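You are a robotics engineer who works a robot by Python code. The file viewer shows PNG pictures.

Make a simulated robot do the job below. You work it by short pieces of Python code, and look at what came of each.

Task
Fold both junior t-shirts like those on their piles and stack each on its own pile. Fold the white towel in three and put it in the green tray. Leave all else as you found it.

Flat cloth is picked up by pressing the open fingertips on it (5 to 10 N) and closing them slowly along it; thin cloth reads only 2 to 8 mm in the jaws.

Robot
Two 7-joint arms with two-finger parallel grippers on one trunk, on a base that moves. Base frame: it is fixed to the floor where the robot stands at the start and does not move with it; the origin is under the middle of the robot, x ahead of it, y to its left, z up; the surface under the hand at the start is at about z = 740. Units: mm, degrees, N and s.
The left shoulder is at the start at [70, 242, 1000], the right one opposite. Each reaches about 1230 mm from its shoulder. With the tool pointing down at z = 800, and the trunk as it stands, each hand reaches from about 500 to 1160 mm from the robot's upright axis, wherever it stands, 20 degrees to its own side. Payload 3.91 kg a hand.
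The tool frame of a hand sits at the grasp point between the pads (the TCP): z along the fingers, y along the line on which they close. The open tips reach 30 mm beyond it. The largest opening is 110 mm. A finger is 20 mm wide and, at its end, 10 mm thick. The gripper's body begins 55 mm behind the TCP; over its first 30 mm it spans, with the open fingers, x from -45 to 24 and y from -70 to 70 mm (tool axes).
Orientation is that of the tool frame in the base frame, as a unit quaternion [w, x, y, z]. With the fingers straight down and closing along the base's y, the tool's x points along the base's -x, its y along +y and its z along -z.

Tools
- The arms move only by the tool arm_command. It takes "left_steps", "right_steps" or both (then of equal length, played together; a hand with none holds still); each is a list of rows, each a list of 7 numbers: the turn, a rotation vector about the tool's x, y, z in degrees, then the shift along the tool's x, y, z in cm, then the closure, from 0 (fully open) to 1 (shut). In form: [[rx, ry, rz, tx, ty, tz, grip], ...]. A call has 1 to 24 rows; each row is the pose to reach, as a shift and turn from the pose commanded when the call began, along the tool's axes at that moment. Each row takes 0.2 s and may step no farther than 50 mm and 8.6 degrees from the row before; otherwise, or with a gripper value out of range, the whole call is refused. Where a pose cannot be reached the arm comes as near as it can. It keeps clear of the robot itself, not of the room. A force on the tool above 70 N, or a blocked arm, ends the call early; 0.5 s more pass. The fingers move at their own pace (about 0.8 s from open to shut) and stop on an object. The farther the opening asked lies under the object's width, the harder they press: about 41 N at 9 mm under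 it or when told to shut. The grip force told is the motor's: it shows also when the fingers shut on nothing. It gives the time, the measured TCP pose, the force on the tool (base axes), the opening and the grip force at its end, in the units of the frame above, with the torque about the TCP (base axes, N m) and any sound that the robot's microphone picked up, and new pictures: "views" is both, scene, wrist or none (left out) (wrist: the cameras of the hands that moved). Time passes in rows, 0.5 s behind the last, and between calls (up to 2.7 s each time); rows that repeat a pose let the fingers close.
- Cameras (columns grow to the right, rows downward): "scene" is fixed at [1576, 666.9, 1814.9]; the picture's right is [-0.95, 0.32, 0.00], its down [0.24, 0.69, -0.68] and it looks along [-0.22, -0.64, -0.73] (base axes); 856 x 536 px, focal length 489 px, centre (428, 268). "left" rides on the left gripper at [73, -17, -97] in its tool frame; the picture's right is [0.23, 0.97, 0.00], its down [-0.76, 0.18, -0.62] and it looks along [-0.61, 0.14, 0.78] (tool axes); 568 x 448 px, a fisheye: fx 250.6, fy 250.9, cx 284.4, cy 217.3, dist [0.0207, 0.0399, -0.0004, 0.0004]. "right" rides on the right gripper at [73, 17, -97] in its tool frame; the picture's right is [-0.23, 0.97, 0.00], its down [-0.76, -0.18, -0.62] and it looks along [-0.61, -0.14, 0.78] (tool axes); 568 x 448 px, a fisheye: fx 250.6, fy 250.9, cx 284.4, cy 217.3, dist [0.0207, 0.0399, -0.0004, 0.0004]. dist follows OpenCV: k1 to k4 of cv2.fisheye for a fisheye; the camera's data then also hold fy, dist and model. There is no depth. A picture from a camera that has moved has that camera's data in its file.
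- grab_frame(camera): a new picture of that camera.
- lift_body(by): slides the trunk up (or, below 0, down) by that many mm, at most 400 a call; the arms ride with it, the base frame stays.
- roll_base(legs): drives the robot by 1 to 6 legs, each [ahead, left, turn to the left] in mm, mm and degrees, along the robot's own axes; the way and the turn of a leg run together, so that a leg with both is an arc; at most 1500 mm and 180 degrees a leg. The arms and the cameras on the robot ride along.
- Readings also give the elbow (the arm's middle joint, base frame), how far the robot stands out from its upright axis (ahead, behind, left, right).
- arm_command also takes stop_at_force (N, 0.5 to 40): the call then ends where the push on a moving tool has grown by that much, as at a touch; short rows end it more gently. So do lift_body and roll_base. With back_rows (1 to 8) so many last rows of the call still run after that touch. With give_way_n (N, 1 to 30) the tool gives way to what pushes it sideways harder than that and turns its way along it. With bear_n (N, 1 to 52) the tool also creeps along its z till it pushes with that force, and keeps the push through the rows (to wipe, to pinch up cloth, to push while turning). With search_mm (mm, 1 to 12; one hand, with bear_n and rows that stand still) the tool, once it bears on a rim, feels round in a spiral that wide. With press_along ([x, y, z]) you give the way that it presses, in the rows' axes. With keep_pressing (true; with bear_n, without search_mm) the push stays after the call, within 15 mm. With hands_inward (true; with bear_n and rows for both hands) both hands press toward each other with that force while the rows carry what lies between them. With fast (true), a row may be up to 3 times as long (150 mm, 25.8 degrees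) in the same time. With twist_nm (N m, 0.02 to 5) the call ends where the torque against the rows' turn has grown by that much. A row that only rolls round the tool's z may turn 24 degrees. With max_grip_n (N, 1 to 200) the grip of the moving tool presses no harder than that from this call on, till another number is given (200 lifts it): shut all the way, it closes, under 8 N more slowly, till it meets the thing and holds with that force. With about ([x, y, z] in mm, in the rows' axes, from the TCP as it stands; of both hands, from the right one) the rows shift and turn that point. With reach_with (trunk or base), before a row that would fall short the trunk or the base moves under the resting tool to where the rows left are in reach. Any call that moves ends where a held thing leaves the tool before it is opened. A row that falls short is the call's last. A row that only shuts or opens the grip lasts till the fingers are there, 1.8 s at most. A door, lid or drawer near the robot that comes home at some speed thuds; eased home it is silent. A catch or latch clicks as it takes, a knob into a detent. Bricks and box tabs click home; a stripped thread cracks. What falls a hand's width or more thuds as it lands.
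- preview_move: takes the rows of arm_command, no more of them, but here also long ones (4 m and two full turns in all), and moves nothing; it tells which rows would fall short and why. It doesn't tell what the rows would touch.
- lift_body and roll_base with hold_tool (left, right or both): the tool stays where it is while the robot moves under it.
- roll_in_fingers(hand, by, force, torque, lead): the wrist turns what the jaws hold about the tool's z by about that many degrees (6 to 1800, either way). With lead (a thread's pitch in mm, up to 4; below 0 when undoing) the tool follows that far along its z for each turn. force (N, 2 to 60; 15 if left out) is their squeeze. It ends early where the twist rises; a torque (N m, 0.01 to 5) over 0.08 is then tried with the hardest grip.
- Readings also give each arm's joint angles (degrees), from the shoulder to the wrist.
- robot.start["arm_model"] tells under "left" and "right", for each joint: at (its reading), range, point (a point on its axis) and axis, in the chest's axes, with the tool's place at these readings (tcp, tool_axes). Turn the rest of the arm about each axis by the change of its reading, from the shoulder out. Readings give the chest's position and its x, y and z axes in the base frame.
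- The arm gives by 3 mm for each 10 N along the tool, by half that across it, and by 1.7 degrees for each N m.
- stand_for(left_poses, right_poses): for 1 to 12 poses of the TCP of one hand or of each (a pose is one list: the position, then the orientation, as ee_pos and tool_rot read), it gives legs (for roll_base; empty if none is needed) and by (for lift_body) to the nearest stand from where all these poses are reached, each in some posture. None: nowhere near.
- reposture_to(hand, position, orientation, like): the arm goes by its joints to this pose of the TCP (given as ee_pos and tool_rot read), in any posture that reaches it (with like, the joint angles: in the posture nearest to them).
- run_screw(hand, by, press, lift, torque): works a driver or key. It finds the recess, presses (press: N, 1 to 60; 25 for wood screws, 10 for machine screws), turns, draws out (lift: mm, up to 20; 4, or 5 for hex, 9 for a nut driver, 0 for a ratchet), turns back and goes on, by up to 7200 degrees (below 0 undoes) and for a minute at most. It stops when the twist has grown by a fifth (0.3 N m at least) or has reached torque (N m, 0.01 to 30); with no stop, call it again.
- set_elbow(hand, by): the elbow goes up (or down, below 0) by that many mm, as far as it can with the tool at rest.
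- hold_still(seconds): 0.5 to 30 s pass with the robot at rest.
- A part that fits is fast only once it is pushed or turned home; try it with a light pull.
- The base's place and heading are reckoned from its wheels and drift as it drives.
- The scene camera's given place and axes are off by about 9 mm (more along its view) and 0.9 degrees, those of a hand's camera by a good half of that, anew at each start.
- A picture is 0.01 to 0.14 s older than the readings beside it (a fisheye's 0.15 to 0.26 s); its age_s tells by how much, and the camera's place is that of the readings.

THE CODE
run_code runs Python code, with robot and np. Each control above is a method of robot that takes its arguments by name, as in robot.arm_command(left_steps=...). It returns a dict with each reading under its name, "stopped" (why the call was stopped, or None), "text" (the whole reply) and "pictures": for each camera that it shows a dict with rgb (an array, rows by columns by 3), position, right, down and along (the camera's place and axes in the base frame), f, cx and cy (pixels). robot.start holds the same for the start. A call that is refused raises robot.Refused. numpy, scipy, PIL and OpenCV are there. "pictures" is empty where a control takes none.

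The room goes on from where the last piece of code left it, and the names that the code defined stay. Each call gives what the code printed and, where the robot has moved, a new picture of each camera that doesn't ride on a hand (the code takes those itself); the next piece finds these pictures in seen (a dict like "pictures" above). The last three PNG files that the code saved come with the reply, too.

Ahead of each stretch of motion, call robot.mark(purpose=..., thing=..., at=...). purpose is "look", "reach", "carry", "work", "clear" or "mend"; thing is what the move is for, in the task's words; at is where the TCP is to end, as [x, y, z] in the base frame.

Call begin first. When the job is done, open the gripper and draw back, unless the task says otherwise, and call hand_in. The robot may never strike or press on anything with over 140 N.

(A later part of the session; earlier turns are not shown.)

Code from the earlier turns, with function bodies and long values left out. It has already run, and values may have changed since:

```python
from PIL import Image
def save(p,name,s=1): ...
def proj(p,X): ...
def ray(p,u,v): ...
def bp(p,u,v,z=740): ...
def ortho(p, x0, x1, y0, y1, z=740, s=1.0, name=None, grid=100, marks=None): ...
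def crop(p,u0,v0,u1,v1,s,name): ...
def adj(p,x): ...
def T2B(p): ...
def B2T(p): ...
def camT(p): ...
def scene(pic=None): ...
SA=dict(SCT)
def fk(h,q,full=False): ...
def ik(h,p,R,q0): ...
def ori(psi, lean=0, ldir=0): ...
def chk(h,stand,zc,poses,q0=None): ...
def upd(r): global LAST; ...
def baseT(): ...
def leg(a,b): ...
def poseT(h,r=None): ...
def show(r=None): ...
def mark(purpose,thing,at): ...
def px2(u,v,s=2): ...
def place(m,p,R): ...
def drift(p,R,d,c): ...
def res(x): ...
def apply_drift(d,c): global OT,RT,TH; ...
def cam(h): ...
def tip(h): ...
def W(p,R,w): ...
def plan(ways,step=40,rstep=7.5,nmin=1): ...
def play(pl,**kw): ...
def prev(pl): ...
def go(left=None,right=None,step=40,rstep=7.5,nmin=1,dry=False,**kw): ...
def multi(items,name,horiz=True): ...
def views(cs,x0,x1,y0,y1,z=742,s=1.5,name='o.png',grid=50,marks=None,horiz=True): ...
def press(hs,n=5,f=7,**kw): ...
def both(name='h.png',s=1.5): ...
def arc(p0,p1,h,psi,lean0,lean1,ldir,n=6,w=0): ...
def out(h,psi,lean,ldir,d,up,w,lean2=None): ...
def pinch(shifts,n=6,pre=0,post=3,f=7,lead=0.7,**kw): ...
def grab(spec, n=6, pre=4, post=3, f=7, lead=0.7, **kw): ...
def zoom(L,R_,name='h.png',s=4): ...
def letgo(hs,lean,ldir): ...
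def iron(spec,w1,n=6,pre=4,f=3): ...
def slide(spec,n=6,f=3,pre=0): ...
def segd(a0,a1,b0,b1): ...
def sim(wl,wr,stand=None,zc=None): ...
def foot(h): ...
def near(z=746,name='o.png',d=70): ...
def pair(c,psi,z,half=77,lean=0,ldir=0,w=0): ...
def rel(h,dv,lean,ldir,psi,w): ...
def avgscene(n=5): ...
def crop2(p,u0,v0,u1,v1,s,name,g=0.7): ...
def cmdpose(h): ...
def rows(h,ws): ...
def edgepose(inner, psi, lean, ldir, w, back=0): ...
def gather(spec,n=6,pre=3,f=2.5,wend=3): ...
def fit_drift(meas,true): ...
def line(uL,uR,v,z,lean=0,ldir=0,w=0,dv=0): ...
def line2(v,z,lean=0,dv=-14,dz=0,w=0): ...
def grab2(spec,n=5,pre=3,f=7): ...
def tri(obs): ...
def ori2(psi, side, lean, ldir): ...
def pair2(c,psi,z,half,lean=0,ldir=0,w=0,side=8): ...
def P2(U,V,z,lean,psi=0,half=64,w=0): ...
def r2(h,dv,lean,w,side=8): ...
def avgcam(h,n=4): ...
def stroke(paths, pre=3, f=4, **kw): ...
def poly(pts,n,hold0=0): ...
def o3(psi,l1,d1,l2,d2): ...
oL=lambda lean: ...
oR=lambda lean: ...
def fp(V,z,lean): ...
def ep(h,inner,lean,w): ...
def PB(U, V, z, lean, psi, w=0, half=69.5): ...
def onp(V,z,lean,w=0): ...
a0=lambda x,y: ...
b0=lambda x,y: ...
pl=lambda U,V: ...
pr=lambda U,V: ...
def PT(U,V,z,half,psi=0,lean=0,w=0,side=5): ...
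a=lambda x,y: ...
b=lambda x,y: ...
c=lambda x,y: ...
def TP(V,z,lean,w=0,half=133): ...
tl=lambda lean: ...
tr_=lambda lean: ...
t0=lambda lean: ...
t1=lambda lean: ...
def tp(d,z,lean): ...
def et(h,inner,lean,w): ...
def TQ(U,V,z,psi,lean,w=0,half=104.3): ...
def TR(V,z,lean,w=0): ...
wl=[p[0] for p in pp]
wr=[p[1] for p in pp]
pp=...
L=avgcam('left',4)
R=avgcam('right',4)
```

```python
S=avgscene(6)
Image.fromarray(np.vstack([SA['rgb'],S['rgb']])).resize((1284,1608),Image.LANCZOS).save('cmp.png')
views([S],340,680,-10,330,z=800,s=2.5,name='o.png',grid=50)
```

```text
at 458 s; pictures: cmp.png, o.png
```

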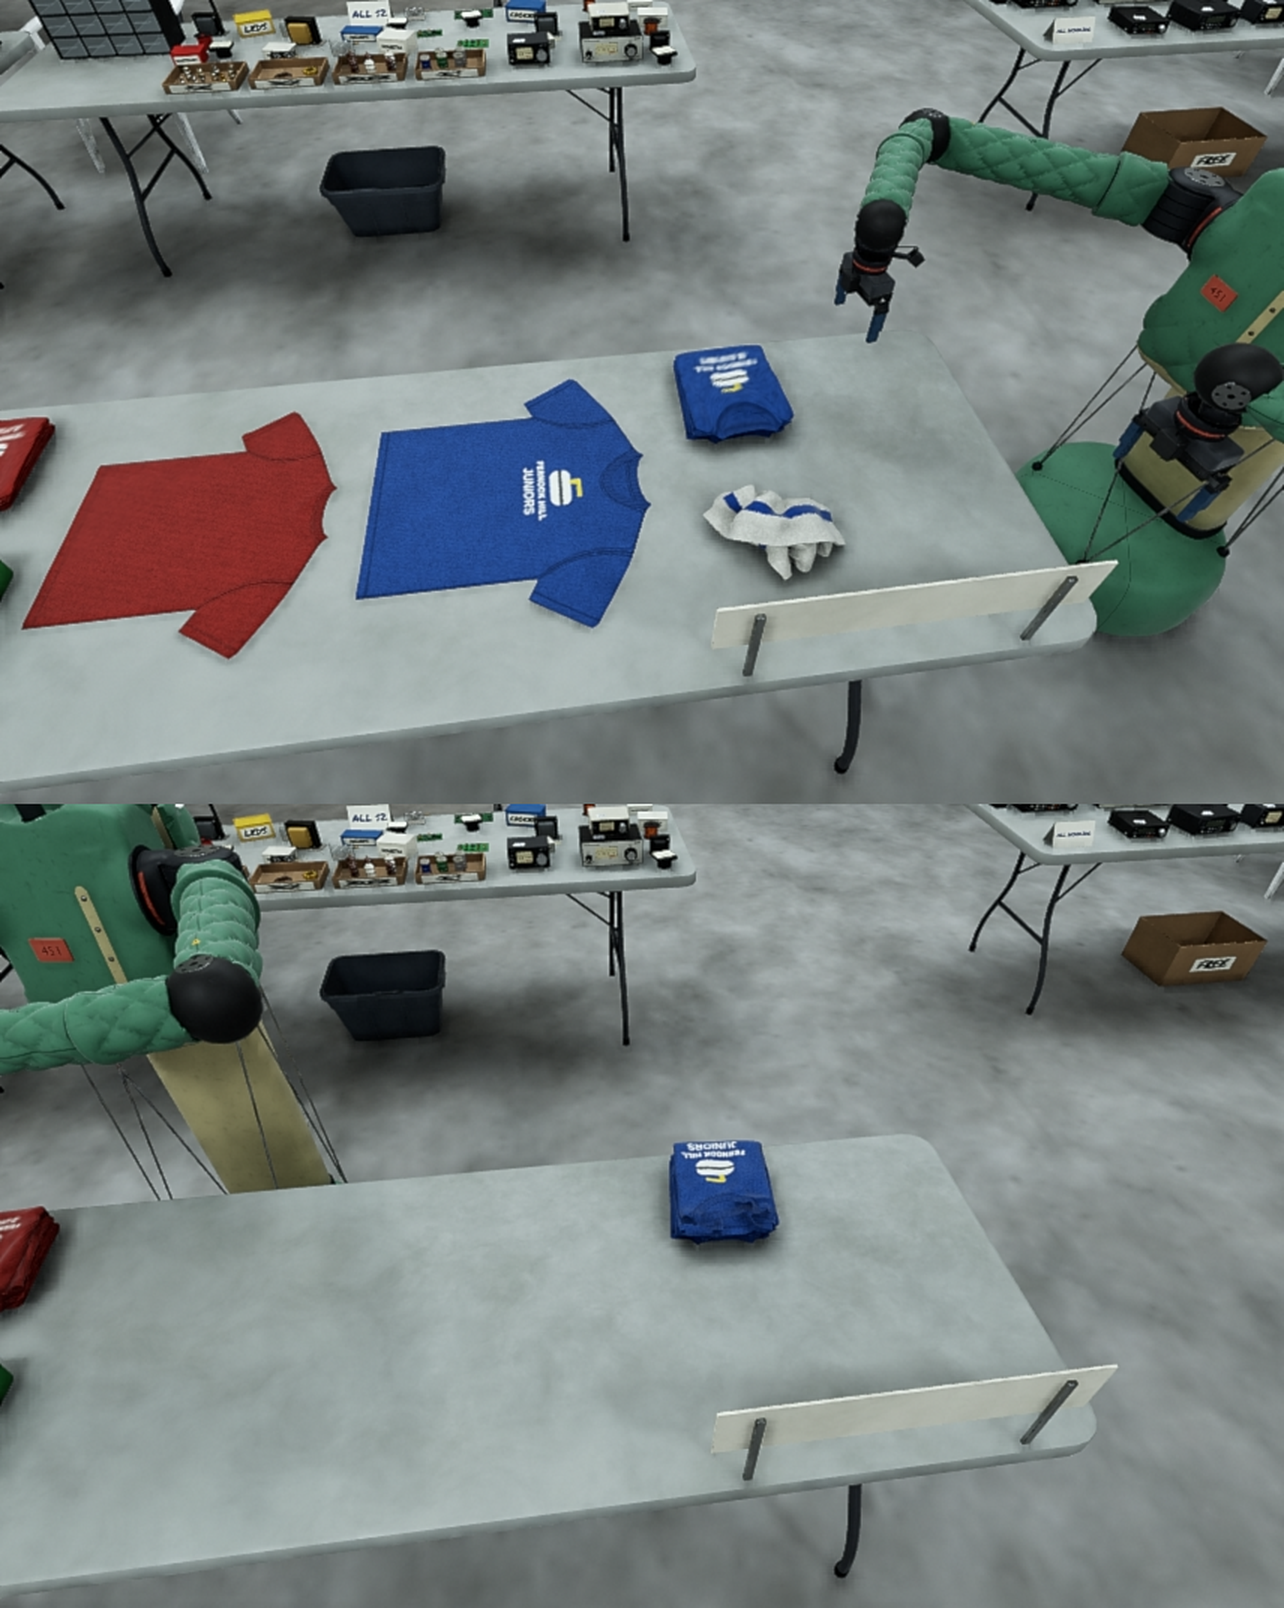

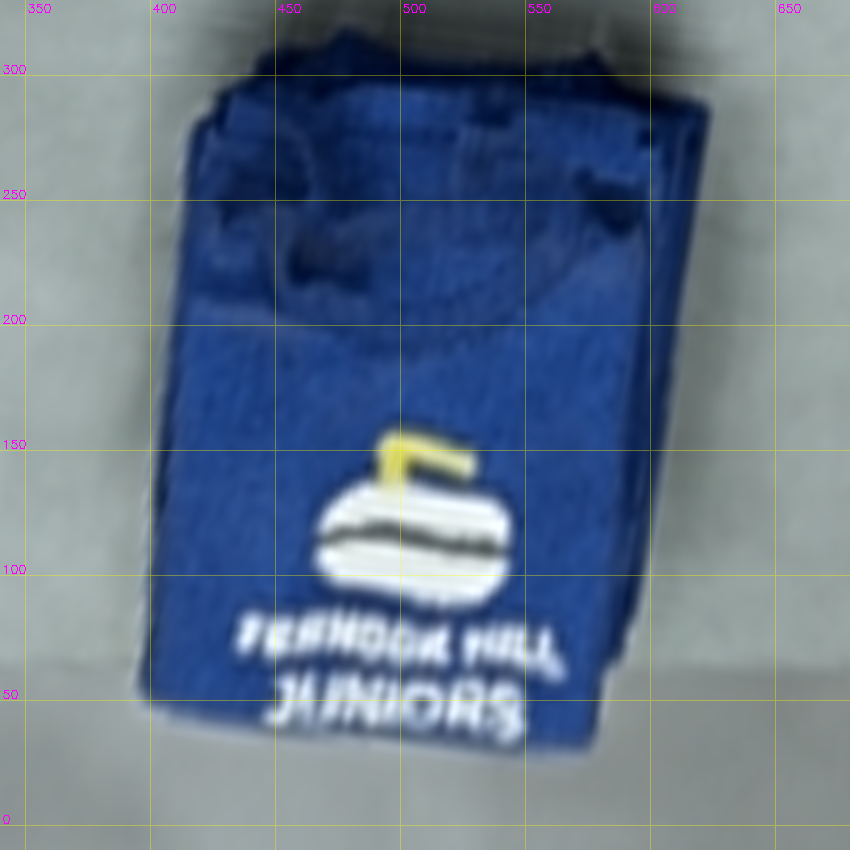

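Request:
hand_in()

```text
Handed in.
```

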